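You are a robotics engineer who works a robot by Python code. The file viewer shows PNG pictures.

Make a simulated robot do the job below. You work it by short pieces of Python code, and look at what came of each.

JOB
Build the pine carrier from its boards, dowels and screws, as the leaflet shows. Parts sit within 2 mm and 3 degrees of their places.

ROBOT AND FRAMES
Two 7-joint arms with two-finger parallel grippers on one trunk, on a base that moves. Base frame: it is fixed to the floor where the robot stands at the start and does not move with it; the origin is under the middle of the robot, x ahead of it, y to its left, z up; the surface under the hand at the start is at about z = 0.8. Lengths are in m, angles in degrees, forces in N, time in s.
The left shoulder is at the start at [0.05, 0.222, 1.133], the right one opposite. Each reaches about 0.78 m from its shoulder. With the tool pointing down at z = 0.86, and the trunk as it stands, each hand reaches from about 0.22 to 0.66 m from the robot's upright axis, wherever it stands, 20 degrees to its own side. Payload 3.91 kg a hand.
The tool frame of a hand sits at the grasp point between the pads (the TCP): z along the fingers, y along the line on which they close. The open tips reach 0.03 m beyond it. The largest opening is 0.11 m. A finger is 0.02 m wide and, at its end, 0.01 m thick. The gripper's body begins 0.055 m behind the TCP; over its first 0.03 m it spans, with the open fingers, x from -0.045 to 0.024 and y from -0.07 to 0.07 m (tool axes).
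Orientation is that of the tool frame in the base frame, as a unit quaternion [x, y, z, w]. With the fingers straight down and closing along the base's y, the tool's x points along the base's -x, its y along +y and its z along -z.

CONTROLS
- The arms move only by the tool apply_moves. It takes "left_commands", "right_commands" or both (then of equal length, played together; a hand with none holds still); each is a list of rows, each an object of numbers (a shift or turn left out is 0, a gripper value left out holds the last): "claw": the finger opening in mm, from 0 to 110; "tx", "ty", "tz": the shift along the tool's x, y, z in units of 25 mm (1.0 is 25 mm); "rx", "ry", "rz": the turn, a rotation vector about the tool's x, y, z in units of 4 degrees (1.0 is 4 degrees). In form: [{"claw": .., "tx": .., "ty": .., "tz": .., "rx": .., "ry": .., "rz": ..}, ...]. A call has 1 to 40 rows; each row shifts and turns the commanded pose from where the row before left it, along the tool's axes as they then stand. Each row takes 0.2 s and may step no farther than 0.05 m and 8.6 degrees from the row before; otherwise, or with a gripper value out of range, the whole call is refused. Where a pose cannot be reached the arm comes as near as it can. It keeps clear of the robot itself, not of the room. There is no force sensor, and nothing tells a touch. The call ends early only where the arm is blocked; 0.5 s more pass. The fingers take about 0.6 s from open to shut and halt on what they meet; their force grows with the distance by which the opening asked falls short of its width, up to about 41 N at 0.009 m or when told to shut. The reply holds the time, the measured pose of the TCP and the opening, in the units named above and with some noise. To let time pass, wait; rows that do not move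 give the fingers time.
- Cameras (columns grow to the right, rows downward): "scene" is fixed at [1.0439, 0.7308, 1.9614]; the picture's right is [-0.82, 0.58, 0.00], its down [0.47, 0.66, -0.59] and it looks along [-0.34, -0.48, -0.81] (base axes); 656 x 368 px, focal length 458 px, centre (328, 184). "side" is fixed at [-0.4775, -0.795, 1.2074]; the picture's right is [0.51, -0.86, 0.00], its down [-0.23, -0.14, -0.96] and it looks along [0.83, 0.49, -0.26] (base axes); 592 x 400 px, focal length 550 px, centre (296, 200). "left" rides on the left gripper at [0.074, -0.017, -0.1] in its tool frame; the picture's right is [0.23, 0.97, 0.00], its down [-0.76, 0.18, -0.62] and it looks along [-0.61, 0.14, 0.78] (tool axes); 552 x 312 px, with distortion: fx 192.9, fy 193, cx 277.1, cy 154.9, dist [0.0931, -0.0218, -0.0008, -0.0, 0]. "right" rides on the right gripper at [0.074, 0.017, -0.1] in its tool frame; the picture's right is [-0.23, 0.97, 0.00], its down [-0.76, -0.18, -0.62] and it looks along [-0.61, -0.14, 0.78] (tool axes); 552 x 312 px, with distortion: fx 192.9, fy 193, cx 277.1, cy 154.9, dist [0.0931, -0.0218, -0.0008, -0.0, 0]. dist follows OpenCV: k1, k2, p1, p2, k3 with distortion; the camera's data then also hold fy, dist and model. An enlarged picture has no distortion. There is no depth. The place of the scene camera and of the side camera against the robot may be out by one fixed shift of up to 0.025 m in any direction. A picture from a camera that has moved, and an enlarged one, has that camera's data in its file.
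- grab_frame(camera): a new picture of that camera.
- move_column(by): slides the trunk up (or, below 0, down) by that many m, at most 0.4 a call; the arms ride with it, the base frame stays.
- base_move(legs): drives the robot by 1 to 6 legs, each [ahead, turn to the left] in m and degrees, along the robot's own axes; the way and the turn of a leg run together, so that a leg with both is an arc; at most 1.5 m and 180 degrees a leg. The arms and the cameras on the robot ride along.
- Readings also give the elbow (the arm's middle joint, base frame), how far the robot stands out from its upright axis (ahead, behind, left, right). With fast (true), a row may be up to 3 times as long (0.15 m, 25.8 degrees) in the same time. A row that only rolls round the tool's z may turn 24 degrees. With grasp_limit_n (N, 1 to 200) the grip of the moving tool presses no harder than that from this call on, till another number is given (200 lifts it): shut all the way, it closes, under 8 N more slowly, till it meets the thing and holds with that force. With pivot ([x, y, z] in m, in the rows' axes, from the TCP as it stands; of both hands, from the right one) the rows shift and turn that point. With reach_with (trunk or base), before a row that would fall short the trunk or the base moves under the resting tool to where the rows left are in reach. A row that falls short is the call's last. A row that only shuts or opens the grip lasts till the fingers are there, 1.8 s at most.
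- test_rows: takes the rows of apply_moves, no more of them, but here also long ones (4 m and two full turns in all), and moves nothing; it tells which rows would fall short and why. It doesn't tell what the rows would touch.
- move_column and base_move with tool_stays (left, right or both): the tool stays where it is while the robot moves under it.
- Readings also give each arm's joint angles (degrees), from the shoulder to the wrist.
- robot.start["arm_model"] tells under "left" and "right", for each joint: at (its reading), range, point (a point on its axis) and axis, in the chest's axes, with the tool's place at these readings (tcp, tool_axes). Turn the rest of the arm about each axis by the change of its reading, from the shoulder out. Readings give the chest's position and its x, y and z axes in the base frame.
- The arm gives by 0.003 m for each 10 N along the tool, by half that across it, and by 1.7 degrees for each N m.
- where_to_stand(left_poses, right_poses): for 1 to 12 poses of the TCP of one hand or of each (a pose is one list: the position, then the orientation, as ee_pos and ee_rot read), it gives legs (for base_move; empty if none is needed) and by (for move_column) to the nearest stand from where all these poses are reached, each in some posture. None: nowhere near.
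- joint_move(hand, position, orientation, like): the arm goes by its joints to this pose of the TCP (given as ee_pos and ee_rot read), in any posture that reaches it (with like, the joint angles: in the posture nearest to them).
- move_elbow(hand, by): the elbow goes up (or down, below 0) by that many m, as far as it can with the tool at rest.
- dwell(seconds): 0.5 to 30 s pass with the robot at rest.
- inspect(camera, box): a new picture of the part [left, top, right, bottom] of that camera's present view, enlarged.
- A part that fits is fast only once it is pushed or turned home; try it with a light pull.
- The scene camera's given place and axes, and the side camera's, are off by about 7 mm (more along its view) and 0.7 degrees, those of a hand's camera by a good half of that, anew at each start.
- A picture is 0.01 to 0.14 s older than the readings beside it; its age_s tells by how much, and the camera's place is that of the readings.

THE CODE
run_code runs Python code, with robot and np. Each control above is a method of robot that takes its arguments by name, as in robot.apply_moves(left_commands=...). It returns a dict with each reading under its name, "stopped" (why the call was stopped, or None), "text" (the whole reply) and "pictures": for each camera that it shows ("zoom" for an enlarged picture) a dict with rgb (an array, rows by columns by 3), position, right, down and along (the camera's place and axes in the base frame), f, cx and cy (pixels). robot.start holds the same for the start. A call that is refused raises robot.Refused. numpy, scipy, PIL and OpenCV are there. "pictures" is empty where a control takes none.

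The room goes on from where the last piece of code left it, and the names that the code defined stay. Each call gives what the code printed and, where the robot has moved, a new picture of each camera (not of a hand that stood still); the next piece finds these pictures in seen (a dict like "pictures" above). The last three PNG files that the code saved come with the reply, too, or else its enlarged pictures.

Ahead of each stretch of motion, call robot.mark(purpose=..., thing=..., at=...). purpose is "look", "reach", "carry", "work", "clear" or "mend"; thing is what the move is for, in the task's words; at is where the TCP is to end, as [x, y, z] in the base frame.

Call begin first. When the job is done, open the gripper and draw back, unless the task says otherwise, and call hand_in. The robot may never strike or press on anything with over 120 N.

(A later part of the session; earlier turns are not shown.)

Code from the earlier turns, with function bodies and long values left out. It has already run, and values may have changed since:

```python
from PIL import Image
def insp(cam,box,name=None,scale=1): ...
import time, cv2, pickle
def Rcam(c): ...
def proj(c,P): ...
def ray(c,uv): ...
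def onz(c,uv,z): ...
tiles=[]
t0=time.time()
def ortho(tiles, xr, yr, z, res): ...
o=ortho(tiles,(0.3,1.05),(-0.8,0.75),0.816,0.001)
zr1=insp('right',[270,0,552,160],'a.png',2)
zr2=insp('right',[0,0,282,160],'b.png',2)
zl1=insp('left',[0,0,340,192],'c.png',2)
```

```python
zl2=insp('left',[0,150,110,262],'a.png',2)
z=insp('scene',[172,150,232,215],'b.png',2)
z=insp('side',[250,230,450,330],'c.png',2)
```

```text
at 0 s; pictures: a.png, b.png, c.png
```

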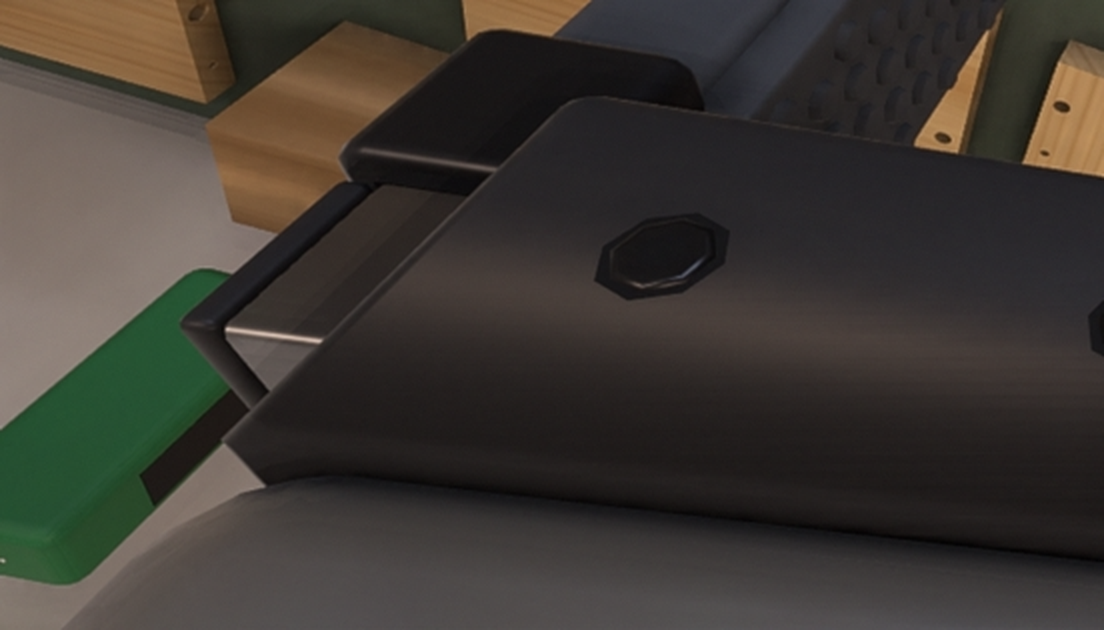

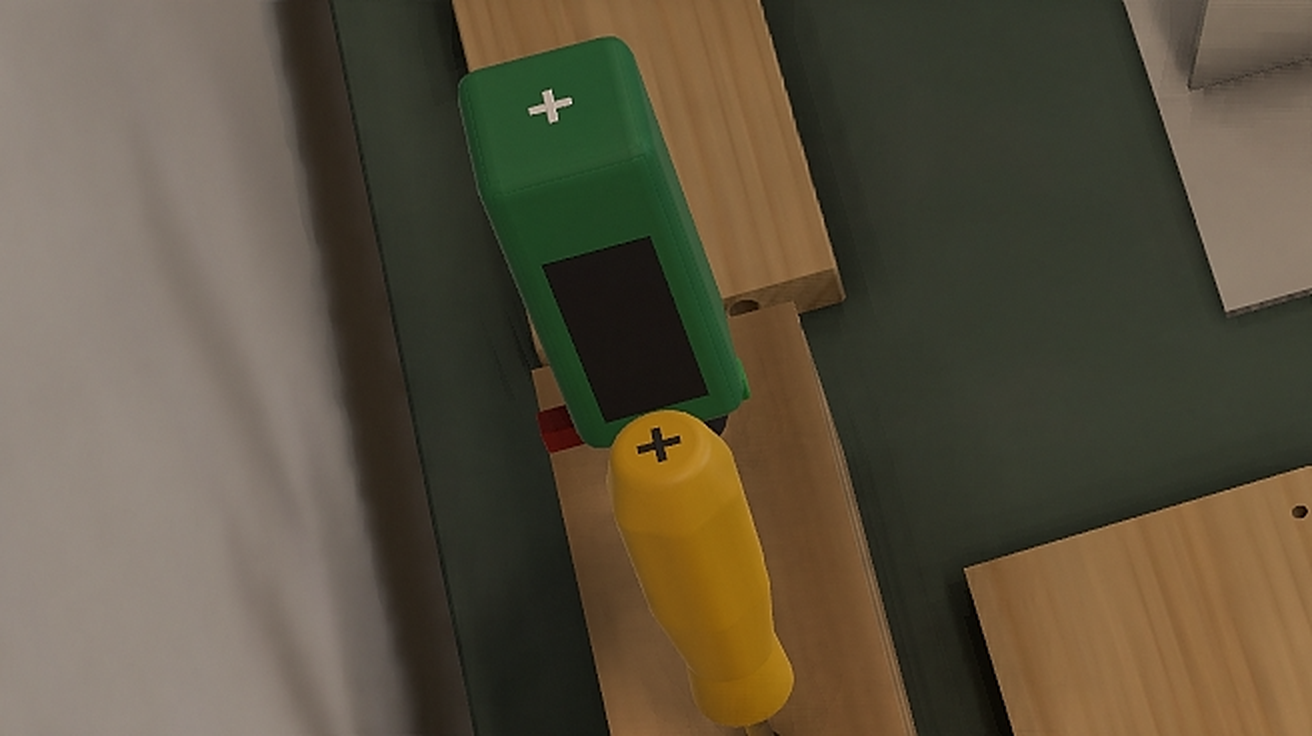

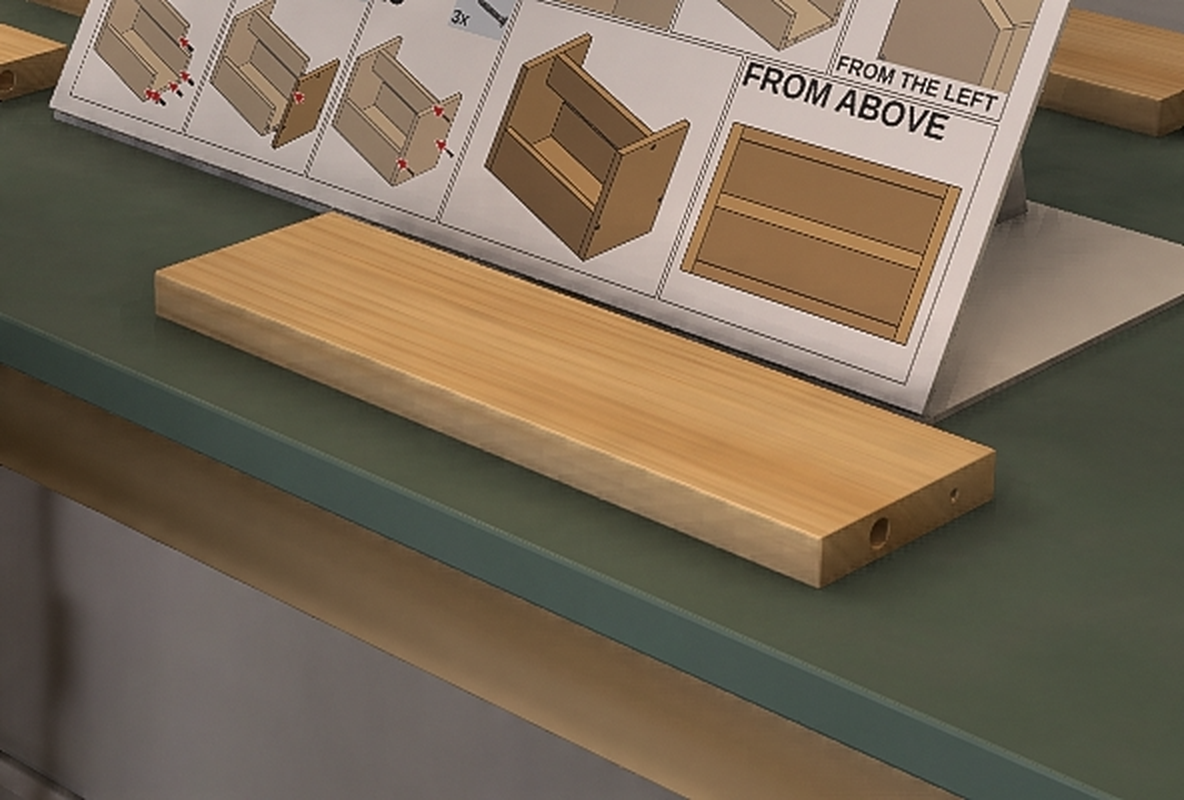

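```python
lib=r'''
import numpy as np, cv2, time, pickle
from PIL import Image
from scipy.spatial.transform import Rotation as Rot, Slerp
from scipy.optimize import least_squares
from scipy.ndimage import map_coordinates, gaussian_filter1d
A=lambda *a: np.array(a[0] if len(a)==1 else a,float)
def unit(v): v=np.array(v,float); return v/np.linalg.norm(v)
def RV(v): return Rot.from_rotvec(v).as_matrix()
def Rz(d): return RV([0,0,np.radians(d)])
def Rx(d): return RV([np.radians(d),0,0])
def Ry(d): return RV([0,np.radians(d),0])
def rv(R): return Rot.from_matrix(R).as_rotvec()
def T(R=np.eye(3),p=(0,0,0)):
    M=np.eye(4); M[:3,:3]=R; M[:3,3]=p; return M
def T6(x): return T(RV(x[3:6]),x[:3])
def x6(M): return np.r_[M[:3,3],rv(M[:3,:3])]
inv=np.linalg.inv
def ap(M,P):
    P=np.array(P,float); return P@M[:3,:3].T+M[:3,3]
def Tcam0(c):
    R=np.array([c['right'],c['down'],c['along']],float).T
    u,s,vt=np.linalg.svd(R); return T(u@vt,c['position'])
def projT(M,c,P):
    q=(np.atleast_2d(P)-M[:3,3])@M[:3,:3]
    x=q[:,0]/q[:,2]; y=q[:,1]/q[:,2]
    if 'dist' in c:
        k1,k2,p1,p2,k3=c['dist']; r2=x*x+y*y; s=1+k1*r2+k2*r2*r2+k3*r2**3
        x,y=x*s+2*p1*x*y+p2*(r2+2*x*x), y*s+p1*(r2+2*y*y)+2*p2*x*y
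    return np.c_[c['f']*x+c['cx'], c.get('fy',c['f'])*y+c['cy']]
def rayT(M,c,uv):
    uv=np.atleast_2d(np.array(uv,float))
    xy=np.c_[(uv[:,0]-c['cx'])/c['f'],(uv[:,1]-c['cy'])/c.get('fy',c['f'])]
    if 'dist' in c:
        xy=cv2.undistortPoints(xy.reshape(-1,1,2),np.eye(3),np.array(c['dist'],float)).reshape(-1,2)
    d=np.c_[xy,np.ones(len(uv))]@M[:3,:3].T
    return d/np.linalg.norm(d,axis=1)[:,None]
def edge_find(img,pts,nrm,search,half=2,sig=1.0):
    # returns offset along the normal of the strongest colour step, and its strength
    s=np.arange(-search-3,search+3.01,0.5); tg=np.c_[-nrm[:,1],nrm[:,0]]
    prof=0
    for k in range(-half,half+1):
        Q=pts[:,None,:]+nrm[:,None,:]*s[None,:,None]+tg[:,None,:]*k
        prof=prof+np.stack([map_coordinates(img[:,:,ch].astype(np.float32),[Q[...,1],Q[...,0]],order=1,mode='nearest') for ch in range(3)],-1)
    prof/= (2*half+1)
    g=np.linalg.norm(gaussian_filter1d(prof,sig*2,axis=1,order=1),axis=2)*2
    w=np.exp(-0.5*(s/(search*1.2))**2); gw=g*w; gw[:,:6]=0; gw[:,-6:]=0
    i=np.argmax(gw,1); n=np.arange(len(pts)); a,b,c=g[n,i-1],g[n,i],g[n,i+1]
    ok=(b>=a)&(b>=c); d=np.where(ok,0.5*(a-c)/np.minimum(a-2*b+c,-1e-9),0)
    return s[i]+d*0.5, np.where(ok,b,0)
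def box_edges(d):
    # box from -d/2..d/2; gives (p0,p1,n1,n2)
    E=[]
    for ax in range(3):
        a,b=[k for k in range(3) if k!=ax]
        for sa in (-1,1):
            for sb in (-1,1):
                p=np.zeros(3); p[a]=sa*.5; p[b]=sb*.5; p0=p.copy(); p1=p.copy(); p0[ax]=-.5; p1[ax]=.5
                E.append((p0,p1,np.eye(3)[a]*sa,np.eye(3)[b]*sb))
    return E
BE=box_edges(1)
def occluded(o,P,boxes,eps=0.0006):
    m=np.zeros(len(P),bool)
    for M,d in boxes:
        Mi=inv(M); oo=ap(Mi,o); pp=ap(Mi,P); dd=pp-oo; h=np.array(d)/2-eps
        with np.errstate(divide='ignore',invalid='ignore'):
            t1=(-h-oo)/dd; t2=(h-oo)/dd
        tn=np.nanmax(np.minimum(t1,t2),1); tf=np.nanmin(np.maximum(t1,t2),1)
        m|=(tn<tf)&(tn<1)&(tf>0)
    return m
'''
open('/workdir/lib1.py','w').write(lib); exec(lib)
zs1=insp('side',[60,130,300,260]); zs2=insp('side',[250,230,450,330])
sc0=robot.start['pictures']['scene']
def o2s(c,r): return projT(Tcam0(sc0),sc0,[[1.05-r*.001,0.75-c*.001,0.816]])[0]
# objects: centre x,y, yaw ; dims along local x (=u-like), y (=v-like), z
obj0={'F':([0.567,0.104,-15.7],[0.145,0.275,0.016]),'S1':([0.409,-0.355,-15.7],[0.083,0.275,0.016]),'S2':([0.826,-0.327,-15.7],[0.083,0.275,0.016]),
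 'E1':([0.781,0.048,-15.7],[0.177,0.207,0.016]),'E2':([0.903,0.243,-15.7],[0.207,0.177,0.016]),'H':([0.862,0.406,-15.7],[0.275,0.055,0.016]),'B':([0.667,0.336,-15.7],[0.18,0.09,0.03])}
obs=[]
def add(cam,c,name,sg,uv): obs.append((cam,c,name,A(sg),A(uv)))
for n,L in {'F':[((-1,-1),(759,591)),((-1,1),(496,516)),((1,1),(530,374)),((1,-1),(798,452))],
 'S1':[((-1,-1),(1228,720)),((1,-1),(1250,640)),((1,1),(978,561)),((-1,1),(962,644))],
 'S2':[((1,-1),(1222,219)),((-1,-1),(1202,299)),((-1,1),(935,228))],
 'E1':[((1,1),(623,156)),((1,-1),(825,209)),((-1,-1),(780,381)),((-1,1),(579,329))],
 'E2':[((1,1),(450,24)),((1,-1),(620,72)),((-1,-1),(563,271)),((-1,1),(393,222))],
 'H':[((1,-1),(408,62)),((-1,-1),(333,328)),((-1,1),(280,313))],
 'B':[((1,-1),(482,314)),((-1,-1),(433,486)),((-1,1),(348,461)),((1,1),(394,288))]}.items():
    for sg,p in L: add('scene',sc0,n,sg+(1,),o2s(*p))
for cam,c,L in [('right',zr1,[('F',(-1,-1,1),(117,46)),('F',(-1,1,1),(874,91)),('F',(1,1,1),(667,449)),('F',(1,-1,1),(88,426)),('B',(1,-1,1),(775,558)),('B',(-1,-1,1),(1073,161)),('E1',(-1,-1,1),(146,541))]),
 ('right',zr2,[('S1',(1,1,1),(598,276)),('S1',(-1,1,1),(524,27))]),
 ('left',zl1,[('F',(-1,1,1),(678,230)),('F',(1,1,1),(611,418)),('F',(1,-1,1),(131,217)),('E1',(-1,-1,1),(216,338)),('B',(1,-1,1),(684,520)),('B',(1,1,1),(789,561)),('B',(-1,1,1),(902,389)),('B',(-1,-1,1),(777,325))]),
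 ('side',zs1,[('F',(-1,-1,1),(751,590)),('F',(-1,1,1),(446,467)),('F',(1,1,1),(678,419)),('F',(-1,-1,-1),(752,621)),('B',(-1,-1,1),(406,409)),('B',(-1,1,1),(327,380)),('B',(1,-1,1),(678,358)),('E2',(-1,-1,1),(836,384)),('E2',(-1,1,1),(668,333)),('E1',(-1,1,1),(797,409))]),
 ('side',zs2,[('S1',(-1,-1,1),(821,538)),('S1',(-1,-1,-1),(821,588)),('S1',(1,-1,1),(995,451)),('S1',(1,1,1),(331,211)),('S1',(-1,1,1),(155,272))])]:
    for n,sg,p in L: add(cam,c,n,sg,(A(p)-0.5)/2)
names=list(obj0); cams=['scene','side','left','right']
def unpack(x):
    cc={k:x[6*i:6*i+6] for i,k in enumerate(cams)}; zt=x[24]; L,FW,SW,HW,EW,EH,TH,BL,BW,BH=x[25:35]
    dm={'F':[FW,L,TH],'S1':[SW,L,TH],'S2':[SW,L,TH],'E1':[EW,EH,TH],'E2':[EH,EW,TH],'H':[L,HW,TH],'B':[BL,BW,BH]}
    ob={n:(T(Rz(x[37+3*i]),[x[35+3*i],x[36+3*i],zt+dm[n][2]/2]),A(dm[n])) for i,n in enumerate(names)}
    return cc,ob
x0=np.r_[np.zeros(24),0.8,.275,.145,.083,.055,.177,.207,.016,.18,.09,.03,np.concatenate([obj0[n][0] for n in names])]
pri=np.r_[[.015]*3,[.008]*3,[.015]*3,[.008]*3,[.0025]*3,[.004]*3,[.0025]*3,[.004]*3]
def res(x):
    cc,ob=unpack(x); r=[x[:24]/pri]
    for cam,c,n,sg,uv in obs:
        M,d=ob[n]; r.append((projT(Tcam0(c)@T6(cc[cam]),c,ap(M,sg*d/2))[0]-uv)/(0.4 if cam=='scene' else 0.8))
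    return np.concatenate(r)
s=least_squares(res,x0,x_scale='jac'); x1=s.x
print(np.sqrt(np.mean(s.fun**2))); print(x1[:24].reshape(4,6)); print(x1[24:35]); print(dict(zip(names,x1[35:].reshape(-1,3))))
```

```text
0.6978772152191238
[[ 0.0123 -0.0221 -0.0034  0.0007 -0.0031  0.0021]
 [-0.0032 -0.0099 -0.0076  0.0006 -0.0014  0.0007]
 [-0.0005  0.0022  0.0017 -0.0011  0.0001 -0.0027]
 [-0.0005 -0.0021 -0.0006  0.0018  0.0008  0.001 ]]
[0.8012 0.2797 0.1459 0.0836 0.0559 0.18   0.2102 0.015  0.1787 0.0897 0.0301]
{'F': array([  0.5439,   0.0869, -15.855 ]), 'S1': array([  0.3834,  -0.3803, -15.8365]), 'S2': array([  0.807 ,  -0.3543, -14.8613]), 'E1': array([  0.7614,   0.0296, -14.6303]), 'E2': array([  0.8846,   0.2275, -16.0662]), 'H': array([  0.8439,   0.3925, -15.7897]), 'B': array([  0.6468,   0.3266, -15.8517])}
at 0 s; pictures: 045_zoom.png, 046_zoom.png
```

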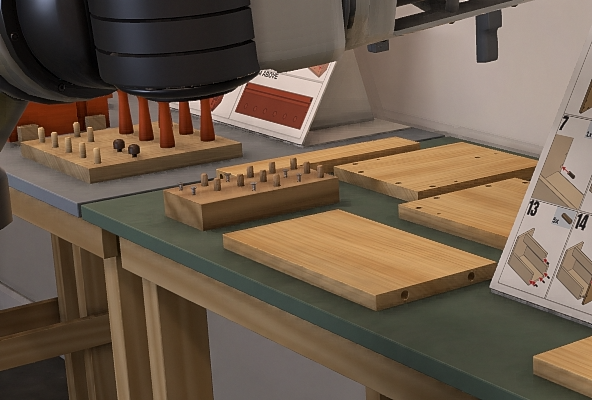

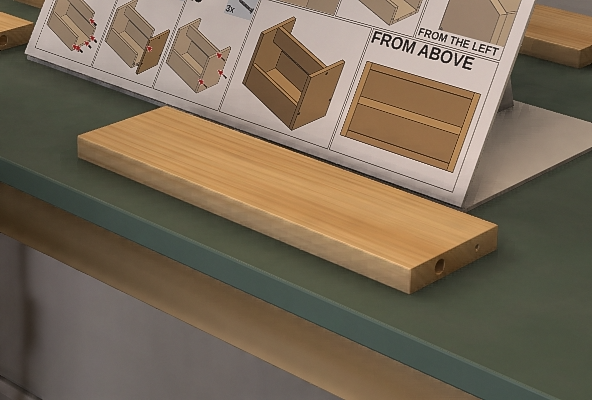

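```python
views=[('scene',t) for t in tiles]
for bx in [[120,160,219,227],[145,190,244,257],[200,160,299,227],[190,195,289,262],[265,235,364,302],[340,255,439,322],[400,195,499,262]]:
    views.append(('side',insp('side',bx)))
for bx in [[275,0,413,78],[400,0,538,78],[275,65,413,143],[410,70,548,148],[0,0,138,78],[60,0,198,78],[280,120,418,198],[414,130,552,208]]:
    views.append(('right',insp('right',bx)))
for bx in [[20,0,158,78],[110,30,248,108],[10,70,148,148],[190,90,328,168],[170,130,308,208],[0,120,138,198]]:
    views.append(('left',insp('left',bx)))
lib2=r'''
def woody(img,uv):
    c=np.stack([map_coordinates(img[:,:,k].astype(np.float32),[uv[:,1],uv[:,0]],order=1,mode='nearest') for k in range(3)],-1)
    return (c[:,0]>c[:,2]*1.55)&(c[:,0]>c[:,1]*1.12)&(c[:,0]>45), c
def collect_edges(c,Mc,ob,search,step=14,names=None,occ=(),minstr=3.0,skip_bottom=True):
    # edge points of boxes: list of (name, local point in -.5...5, pixel, normal)
    out=[]; img=c['rgb']; h,w=img.shape[:2]; o=Mc[:3,3]; boxes=list(ob.values())+list(occ)
    for n,(M,d) in ob.items():
        if names is not None and n not in names: continue
        for p0,p1,n1,n2 in BE:
            P0,P1=ap(M,p0*d),ap(M,p1*d); mid=(P0+P1)/2; vd=unit(o-mid)
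            f1,f2=vd@M[:3,:3]@n1,vd@M[:3,:3]@n2
            if max(f1,f2)<0.05: continue
            if skip_bottom and max(P0[2],P1[2])<ZT+0.003: continue
            t=np.linspace(0,1,200)[:,None]; Pl=p0+(p1-p0)*t; P=ap(M,Pl*d)
            k=((P-o)@Mc[:3,2])>0.03
            if k.sum()<5: continue
            Pl,P,t=Pl[k],P[k],t[k,0]
            uv=projT(Mc,c,P); tg=np.gradient(uv,axis=0); ln=np.linalg.norm(tg,axis=1); cum=np.cumsum(ln); tg/=ln[:,None]; nr=np.c_[-tg[:,1],tg[:,0]]
            k=(cum>search+4)&(cum<cum[-1]-search-4)&(np.diff(np.floor(cum/step),prepend=-1)>0)
            m=search+5; k&=(uv[:,0]>m)&(uv[:,0]<w-m)&(uv[:,1]>m)&(uv[:,1]<h-m)
            # skip where the neighbouring parallel edge is too near
            for nn,ff in ((n1,f1),(n2,f2)):
                if ff>0:
                    other=n2 if nn is n1 else n1
                    sep=np.abs(((projT(Mc,c,ap(M,(Pl-other)*d))-uv)*nr).sum(1)); k&=(sep>search+2.5)|(sep<0.3)
            if not k.any(): continue
            Pl,P,uv,nr=Pl[k],P[k],uv[k],nr[k]
            k=~occluded(o,P,boxes)
            if not k.any(): continue
            Pl,P,uv,nr=Pl[k],P[k],uv[k],nr[k]
            s,st=edge_find(img,uv,nr,search); q=uv+nr*s[:,None]
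            wa,_=woody(img,q+nr*3); wb,_=woody(img,q-nr*3)
            k=(st>minstr)&((wa&wb) if min(f1,f2)>0.05 else (wa|wb))
            if k.sum()>=2: out.append((n,Pl[k],q[k],nr[k]))
    return out
def draw_edges(c,Mc,ob,E=None,name='a.png',sc=2,pts=None):
    im=cv2.resize(c['rgb'],None,fx=sc,fy=sc,interpolation=cv2.INTER_CUBIC); o=Mc[:3,3]; boxes=list(ob.values())
    S=lambda p:(int(round(((p[0]+.5)*sc-.5)*16)),int(round(((p[1]+.5)*sc-.5)*16)))
    for n,(M,d) in ob.items():
        for p0,p1,n1,n2 in BE:
            P=ap(M,(p0+(p1-p0)*np.linspace(0,1,60)[:,None])*d); k=~occluded(o,P,boxes)&(((P-o)@Mc[:3,2])>0.03)
            uv=projT(Mc,c,P)
            for i in range(0,59):
                if k[i] and k[i+1] and np.abs(uv[i:i+2]).max()<5000 and i%2==0: cv2.line(im,S(uv[i]),S(uv[i+1]),(0,255,255),1,cv2.LINE_AA,4)
    for e in (E or []):
        for q in e[2]: cv2.circle(im,S(q),20,(255,0,0),-1,cv2.LINE_AA,4)
    if pts is not None:
        for q in projT(Mc,c,pts):
            if np.abs(q).max()<5000: cv2.circle(im,S(q),28,(255,0,255),-1,cv2.LINE_AA,4)
    if name: Image.fromarray(im).save(name)
    return im
'''
open('/workdir/lib2.py','w').write(lib2); exec(lib2)
x=x1.copy()
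for search in (6,4,3):
    cc,ob=unpack(x); ZT=x[24]
    EE=[(cam,c,collect_edges(c,Tcam0(c)@T6(cc[cam]),ob,search)) for cam,c in views]
    def res2(x):
        cc,ob=unpack(x); r=[x[:24]/pri*0.7]
        for cam,c,E in EE:
            Mc=Tcam0(c)@T6(cc[cam])
            for n,Pl,q,nr in E:
                M,d=ob[n]; r.append(((projT(Mc,c,ap(M,Pl*d))-q)*nr).sum(1)/0.5)
        return np.concatenate(r)
    s=least_squares(res2,x,x_scale='jac',loss='cauchy',max_nfev=30); x=s.x
    print(len(s.fun),np.median(np.abs(s.fun))*.5)
x2=x.copy(); print(x[:24].reshape(4,6)); print(x[24:35]); print(dict(zip(names,x[35:].reshape(-1,3))))
print(np.sqrt(np.diag(inv(s.jac.T@s.jac)))[:35])
cc,ob=unpack(x)
for i,nm in ((25,'a.png'),(34,'b.png'),(42,'c.png')):
    cam,c,E=EE[i]; draw_edges(c,Tcam0(c)@T6(cc[cam]),ob,E,nm)
```

```text
1792 0.15030929473314456
1904 0.12500411969553654
24 0.1156614594775704
[[ 0.0043 -0.0194 -0.0012  0.003   0.0003 -0.0013]
 [ 0.0043 -0.0125 -0.0028 -0.0007 -0.0045  0.003 ]
 [ 0.0001  0.0003  0.0027  0.004  -0.0049  0.0024]
 [-0.0004 -0.0004 -0.0013 -0.003  -0.0032 -0.0012]]
[ 0.892   0.2788  0.1462  0.0849  0.0574  0.1795  0.2096 -0.0743  0.1791  0.0898 -0.0595]
{'F': array([  0.5457,   0.0844, -15.659 ]), 'S1': array([  0.3855,  -0.3829, -15.8051]), 'S2': array([  0.8095,  -0.3534, -14.8227]), 'E1': array([  0.7633,   0.0279, -14.4657]), 'E2': array([  0.8869,   0.2268, -15.8333]), 'H': array([  0.8456,   0.3915, -15.8269]), 'B': array([  0.6489,   0.3248, -15.8323])}
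Traceback (most recent call last):
  File "code10", line 77, in <module>
    print(np.sqrt(np.diag(inv(s.jac.T@s.jac)))[:35])
                          ~~~^^^^^^^^^^^^^^^
numpy.linalg.LinAlgError: Singular matrix
at 0 s; pictures: 065_zoom.png, 066_zoom.png, 067_zoom.png
```

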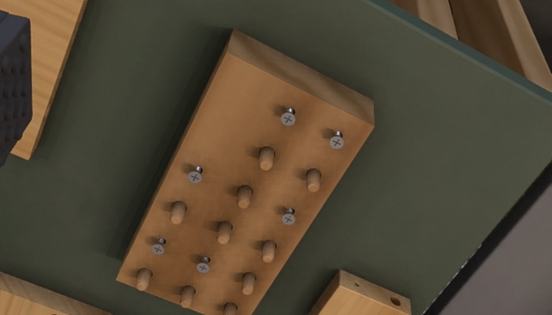

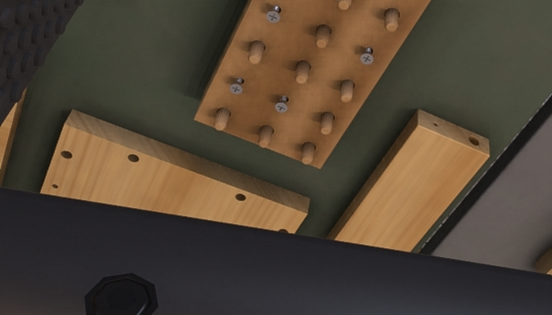

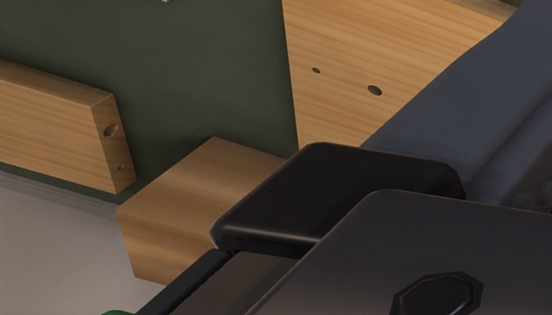

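```python
x=x1.copy(); x[24]=0.80; x[31]=0.016
for search in (6,4,3,3):
    cc,ob=unpack(x); ZT=x[24]
    EE=[(cam,c,collect_edges(c,Tcam0(c)@T6(cc[cam]),ob,search,skip_bottom=False)) for cam,c in views]
    def res2(x):
        cc,ob=unpack(x); r=[x[:24]/pri*0.7]
        for cam,c,E in EE:
            Mc=Tcam0(c)@T6(cc[cam])
            for n,Pl,q,nr in E:
                M,d=ob[n]; r.append(((projT(Mc,c,ap(M,Pl*d))-q)*nr).sum(1)/0.5)
        return np.concatenate(r)
    s=least_squares(res2,x,x_scale='jac',loss='cauchy',max_nfev=30); x=s.x
    print(len(s.fun),np.median(np.abs(s.fun))*.5)
x2=x.copy(); print(x[:24].reshape(4,6)); print(x[24:35]); print(dict(zip(names,x[35:].reshape(-1,3))))
print(np.sqrt(np.diag(inv(s.jac.T@s.jac)))[:35])
cc,ob=unpack(x)
for i,nm in ((25,'a.png'),(34,'b.png'),(42,'c.png')):
    cam,c,E=EE[i]; draw_edges(c,Tcam0(c)@T6(cc[cam]),ob,E,nm)
```

```text
2345 0.1639406621965232
2525 0.14661376556879394
2546 0.14503696846044595
2558 0.13149337386370702
[[ 0.0071 -0.017   0.0017  0.0042 -0.0018 -0.0008]
 [ 0.0029 -0.0132 -0.0024 -0.0008 -0.0039  0.0029]
 [ 0.0003  0.0009  0.0034 -0.0066 -0.0048 -0.008 ]
 [-0.0008 -0.0007 -0.0013 -0.0044 -0.0008 -0.0001]]
[0.8024 0.2784 0.1455 0.083  0.0575 0.1792 0.2092 0.0156 0.1791 0.0896 0.0306]
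{'F': array([  0.5466,   0.0851, -15.656 ]), 'S1': array([  0.3868,  -0.3821, -15.7897]), 'S2': array([  0.8107,  -0.3526, -14.8048]), 'E1': array([  0.7634,   0.0288, -14.4475]), 'E2': array([  0.8866,   0.2275, -15.8153]), 'H': array([  0.8458,   0.3918, -15.7819]), 'B': array([  0.6492,   0.3253, -15.8024])}
[0.0054 0.0044 0.0108 0.0003 0.0026 0.0036 0.0069 0.0046 0.0116 0.0001 0.0043 0.0012 0.0031 0.0028 0.0043 0.0005 0.0028 0.0034 0.0032 0.0028 0.0042 0.0006
 0.0028 0.0034 0.0055 0.0026 0.0014 0.0008 0.0005 0.0017 0.002  0.0001 0.0017 0.0008 0.0003]
at 0 s; pictures: a.png, b.png, c.png
```

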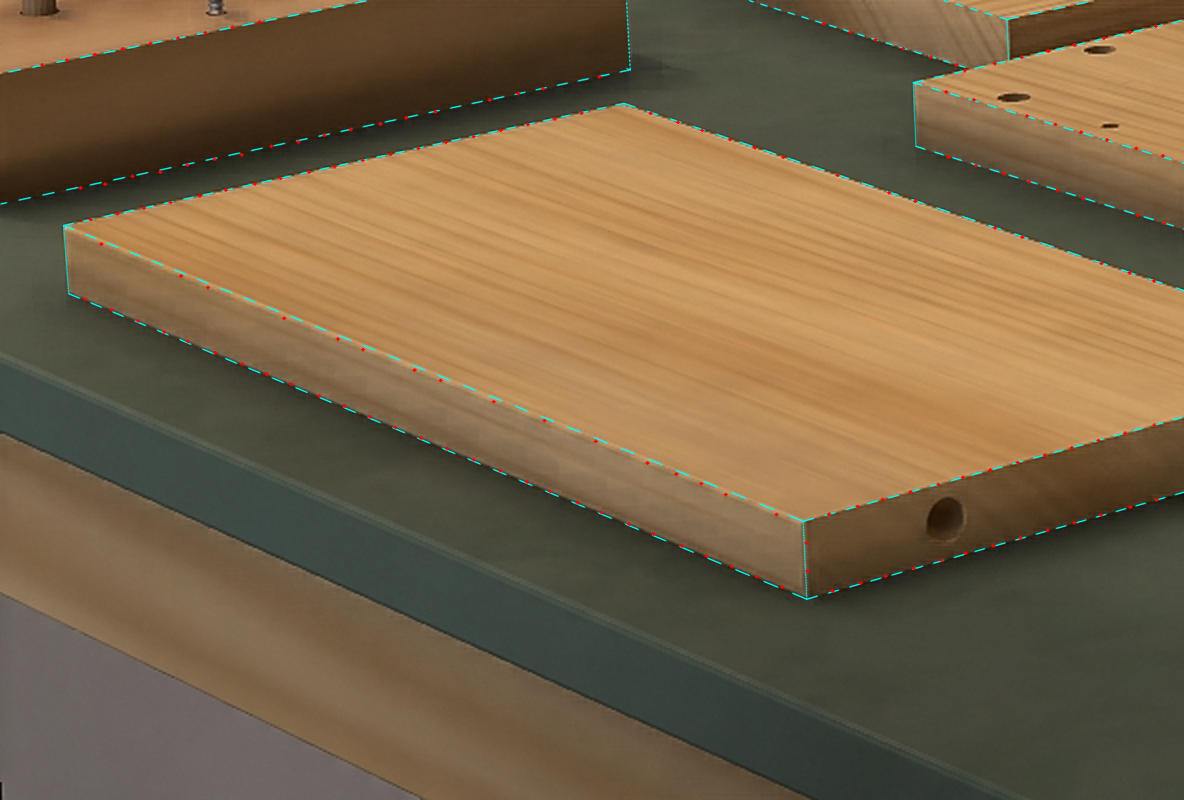

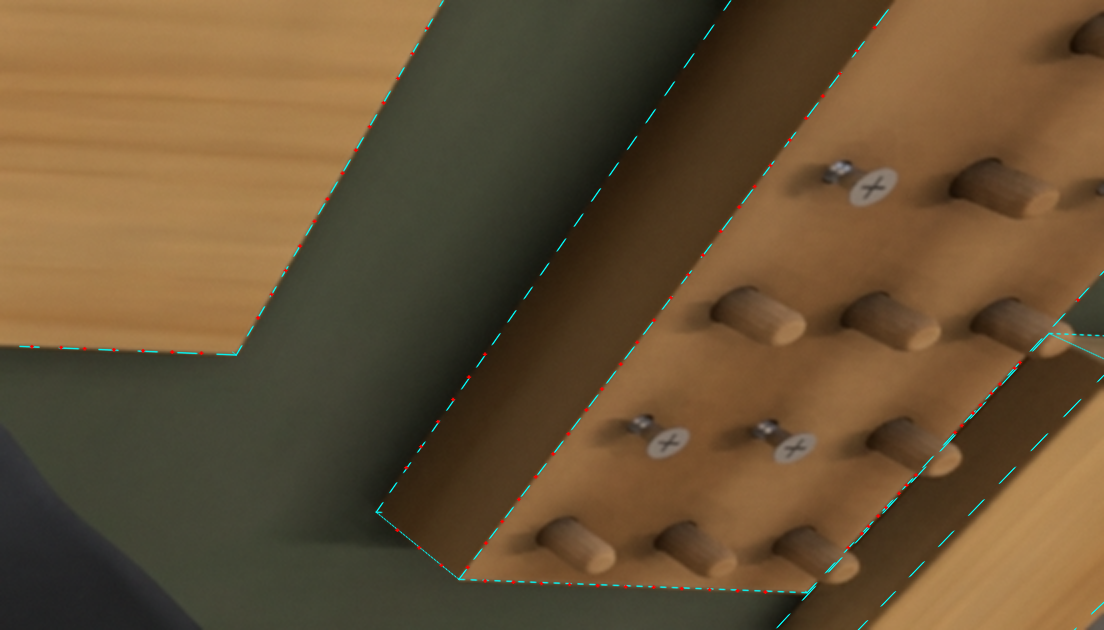

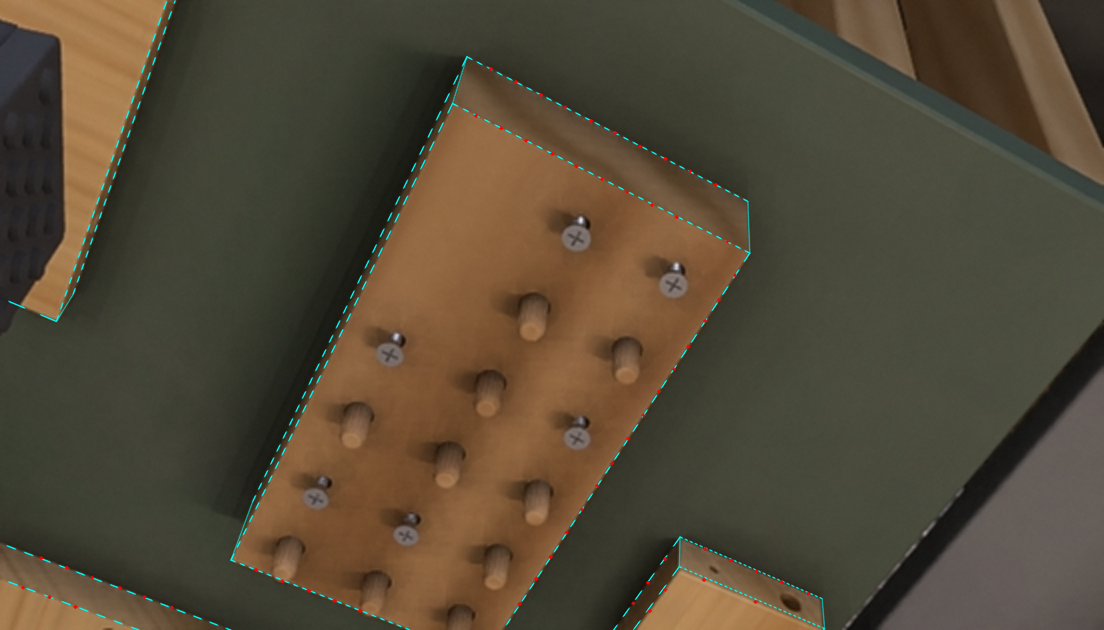

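```python
def res3(x):
    return np.r_[res2(x),(x[24]-0.80)/0.002,(x[25]-0.28)/1e-5,(x[29]-0.18)/1e-4,(x[30]-0.21)/1e-4]
xx=x2.copy(); s=least_squares(res3,xx,x_scale='jac',loss='soft_l1',max_nfev=50); x3=s.x; x=x3
print(x[:24].reshape(4,6)); print(x[24:35]); print(dict(zip(names,x[35:].reshape(-1,3))))
CC,ob=unpack(x3); ZT=x3[24]
def camT(cam,c): return Tcam0(c)@T6(CC[cam])
def rectify(vs,M,xr,yr,res):
    # plane z=0 of frame M; image x = local x, image y = -local y
    xs=np.arange(xr[0],xr[1],res); ys=np.arange(yr[1],yr[0],-res); X,Y=np.meshgrid(xs,ys)
    P=ap(M,np.c_[X.ravel(),Y.ravel(),np.zeros(X.size)])
    out=np.zeros(X.shape+(3,),np.uint8); best=np.full(X.shape,-1e9)
    for Mc,t in vs:
        uv=projT(Mc,t,P); h,w=t['rgb'].shape[:2]
        u=uv[:,0].reshape(X.shape).astype(np.float32); v=uv[:,1].reshape(X.shape).astype(np.float32)
        m=np.minimum(np.minimum(u,w-1-u),np.minimum(v,h-1-v))
        im=cv2.remap(t['rgb'],u,v,cv2.INTER_CUBIC); k=(m>0)&(m>best); out[k]=im[k]; best[k]=m[k]
    return out
def dark_blobs(im,xr,yr,res,thr=0.62,amin=3,amax=110):
    g=im[:,:,0].astype(np.float32); bg=cv2.medianBlur(im[:,:,0],int(0.02/res)//2*2+1).astype(np.float32)
    n,l,st,ce=cv2.connectedComponentsWithStats((g<bg*thr).astype(np.uint8)); out=[]
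    for i in range(1,n):
        a=st[i,4]*res*res*1e6
        if amin<a<amax and 0.5<st[i,2]/st[i,3]<2: out.append([(xr[0]+ce[i,0]*res)*1e3,(yr[1]-ce[i,1]*res)*1e3,2*np.sqrt(a/np.pi),st[i,2]*res*1e3,st[i,3]*res*1e3])
    return np.array(out)
sv=[(camT('scene',t),t) for t in tiles]
for n,nm in (('E1','a.png'),('E2','b.png')):
    M,d=ob[n]; xr=(-d[0]/2-.005,d[0]/2+.005); yr=(-d[1]/2-.005,d[1]/2+.005)
    im=rectify(sv,M@T(p=[0,0,d[2]/2]),xr,yr,0.0002); print(n); print(dark_blobs(im,xr,yr,0.0002,0.75)); Image.fromarray(im).save(nm)
# end faces
ims=[]
def face(n,ax,sg,cam,idx):
    M,d=ob[n]; nz=np.eye(3)[ax]*sg; ex=np.cross([0,0,1],nz); Mf=M@T(np.c_[ex,[0,0,1],nz],nz*d[ax]/2); w=d[1-ax]
    xr=(-.08,.08); yr=(-.012,.012)
    im=rectify([(camT(cam,views[i][1]),views[i][1]) for i in idx],Mf,xr,yr,0.000125)
    for k in range(-70,80,10): cv2.line(im,(int((k/1e3+.08)/.000125),0),(int((k/1e3+.08)/.000125),20 if k else 40),(255,255,0))
    cv2.putText(im,n+' w=%.1f'%(w*1e3),(5,60),0,0.7,(255,255,255)); ims.append(im)
face('F',1,-1,'side',[25,27]); face('S1',1,-1,'side',[29]); face('H',0,-1,'left',[43]); face('S2',1,1,'left',[44])
Image.fromarray(np.vstack(ims)).save('c.png')
```

```text
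[[ 0.0063 -0.0162 -0.0041  0.0041 -0.002  -0.0005]
 [ 0.0042 -0.0115 -0.0098 -0.0009 -0.0032  0.003 ]
 [ 0.0012  0.0008  0.0035 -0.0063 -0.0053 -0.0079]
 [-0.0019 -0.0007 -0.001  -0.0041 -0.0015 -0.0001]]
[0.8002 0.28   0.1463 0.0837 0.0579 0.1801 0.2103 0.0157 0.18   0.0901 0.0307]
{'F': array([  0.5471,   0.0844, -15.6644]), 'S1': array([  0.3863,  -0.3852, -15.797 ]), 'S2': array([  0.8125,  -0.3558, -14.8037]), 'E1': array([  0.7651,   0.0278, -14.4591]), 'E2': array([  0.889 ,   0.2275, -15.8198]), 'H': array([  0.848 ,   0.3927, -15.7646]), 'B': array([  0.6503,   0.3259, -15.816 ])}
E1
[[-40.0931  97.0912   7.9725   8.       8.    ]
 [ 39.9306  97.1115   7.934    8.       8.    ]
 [-82.1263  77.0963   7.9405   8.       8.    ]
 [ 81.9329  77.0686   7.9533   7.8      8.    ]
 [-82.1144  41.0869   4.3468   4.2      4.4   ]
 [ 81.8832  40.9479   4.3115   4.4      4.4   ]
 [ -0.0899 -60.078    7.9437   7.8      8.2   ]
 [ -0.1259 -91.1061   4.3644   4.4      4.4   ]]
E2
[[-77.015   82.1457   7.9565   8.       8.    ]
 [-40.9934  82.0787   4.4108   4.6      4.6   ]
 [-96.9822  40.1187   7.9405   8.       8.    ]
 [ 60.0715   0.0411   7.9629   8.       8.    ]
 [ 91.0963  -0.0011   4.405    4.4      4.4   ]
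 [-96.9791 -39.9647   7.9788   7.8      8.2   ]
 [-76.9163 -81.9764   8.0139   8.       8.2   ]
 [-40.9525 -82.0486   4.3992   4.2      4.4   ]]
at 0 s; pictures: a.png, b.png, c.png
```

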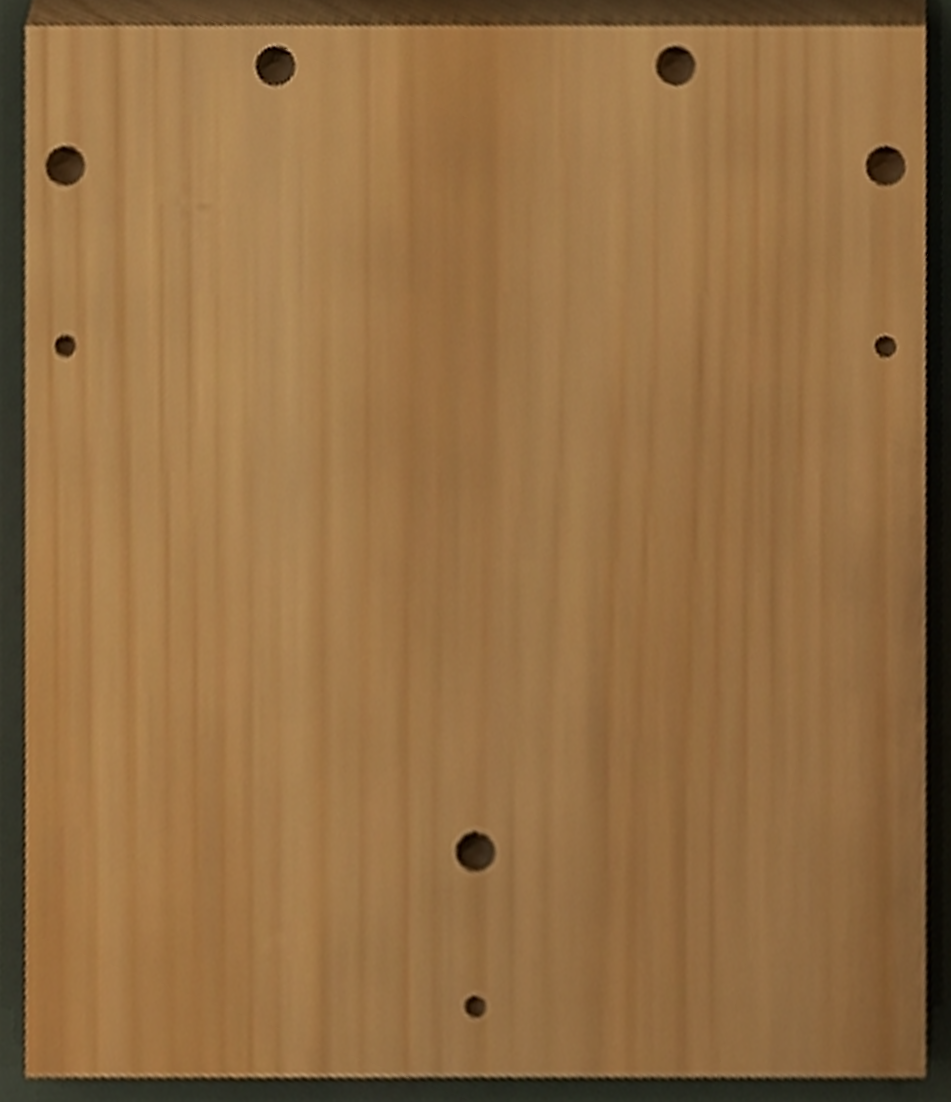

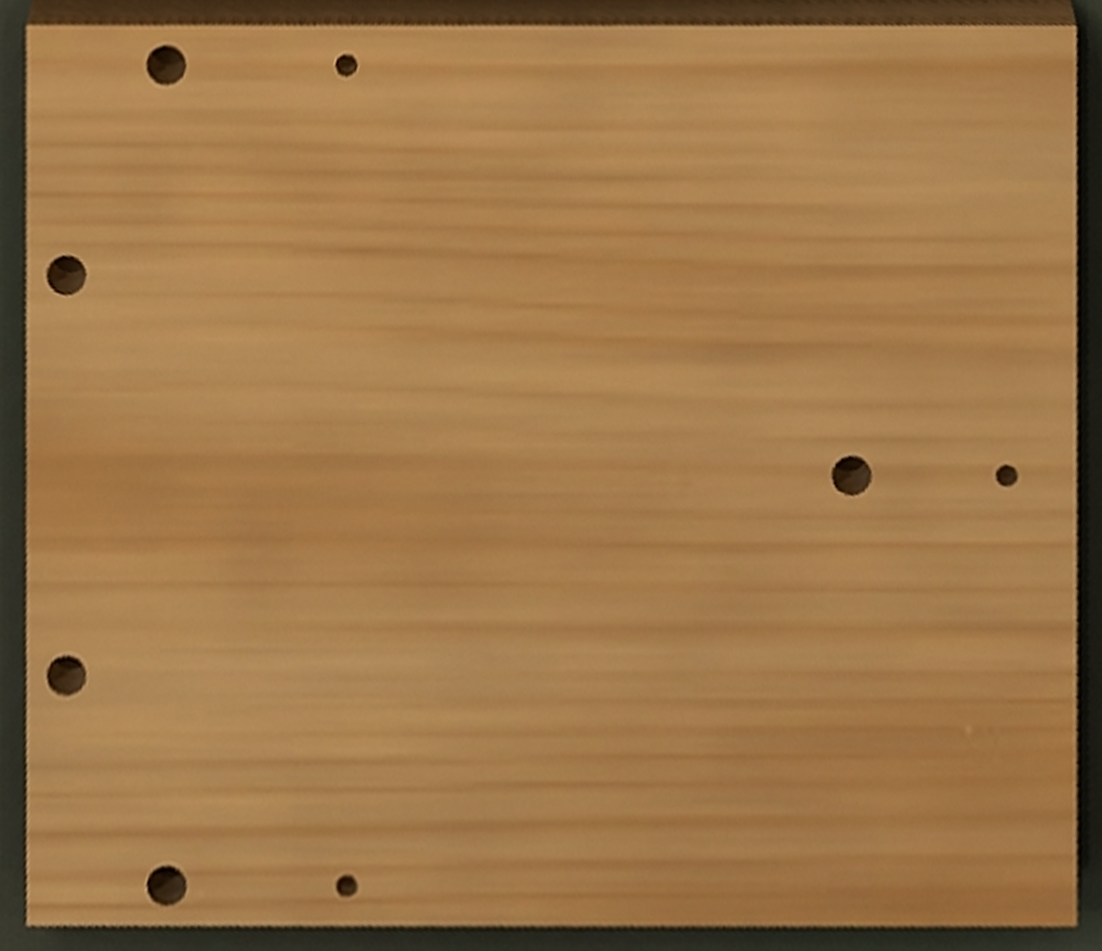

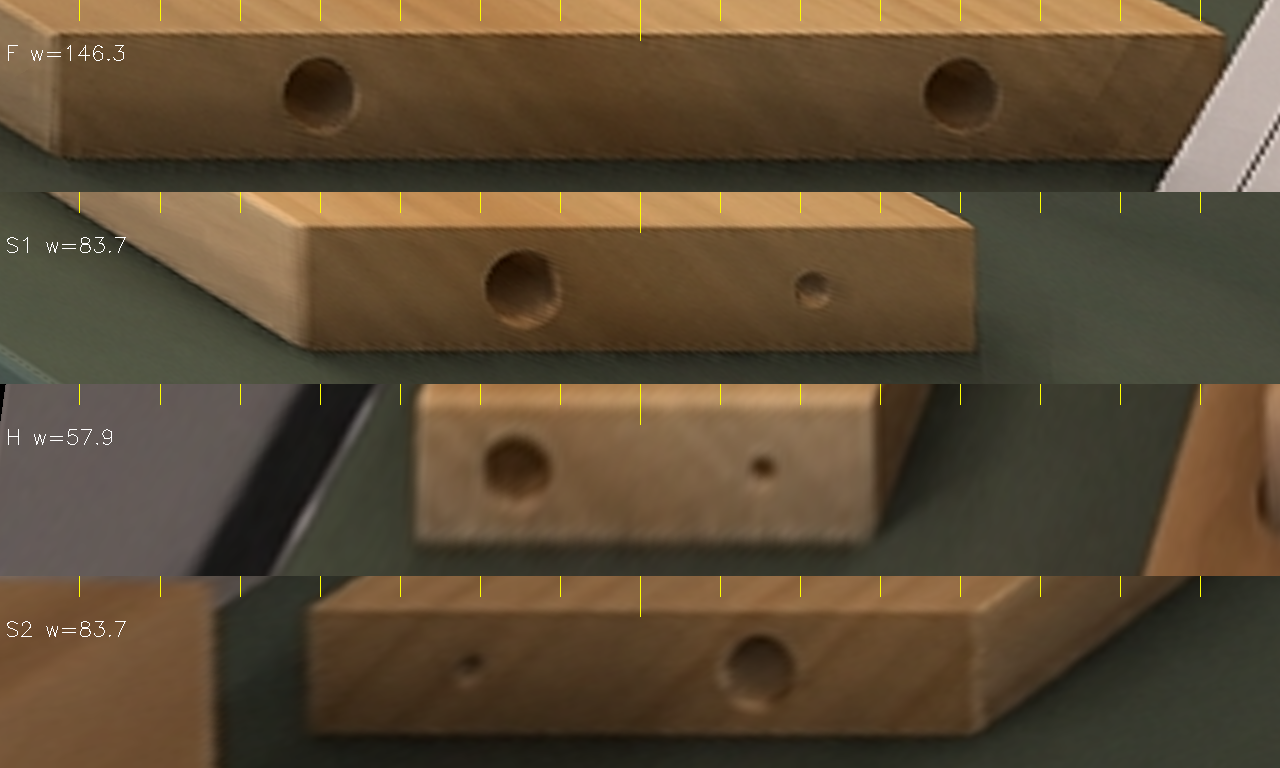

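```python
TH0=-15.81
WB=T(Rz(TH0))  # bench -> base
BW=inv(WB)
for n,(M,d) in ob.items():
    Mb=BW@M; print(n,Mb[:3,3],np.degrees(rv(Mb[:3,:3]))[2].round(2),d)
# top view in bench axes: image x = -v, image y(up) = u
Mv=WB@T(Rz(-90),[0,0,0.8])
im=rectify(sv,Mv,(-0.72,0.62),(0.36,1.0),0.001)
for u in np.arange(0.4,1.0,0.05):
    r_=int(round((1.0-u)/0.001)); cv2.line(im,(0,r_),(15,r_),(255,255,0)); cv2.putText(im,'%.2f'%u,(16,r_+4),0,0.45,(255,255,0))
for v in np.arange(-0.6,0.72,0.1):
    c_=int(round((0.72-v)/0.001)); cv2.line(im,(c_,0),(c_,15),(255,255,0)); cv2.putText(im,'%.1f'%v,(c_-14,30),0,0.45,(255,255,0))
Image.fromarray(im).save('a.png')
zb=insp('scene',[310,240,410,305])
zside=insp('side',[0,130,420,400],'b.png',2)
zsc=insp('scene',[330,0,656,270],'c.png',2)
```

```text
F [0.5034 0.2303 0.808 ] 0.15 [0.1463 0.28   0.0157]
S1 [ 0.4766 -0.2654  0.808 ] 0.01 [0.0837 0.28   0.0157]
S2 [ 0.8787 -0.121   0.808 ] 1.01 [0.0837 0.28   0.0157]
E1 [0.7286 0.2352 0.808 ] 1.35 [0.1801 0.2103 0.0157]
E2 [0.7934 0.4611 0.808 ] -0.01 [0.2103 0.1801 0.0157]
H [0.709  0.6089 0.808 ] 0.05 [0.28   0.0579 0.0157]
B [0.5369 0.4907 0.8155] -0.01 [0.18   0.0901 0.0307]
at 0 s; pictures: a.png, b.png, c.png
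```

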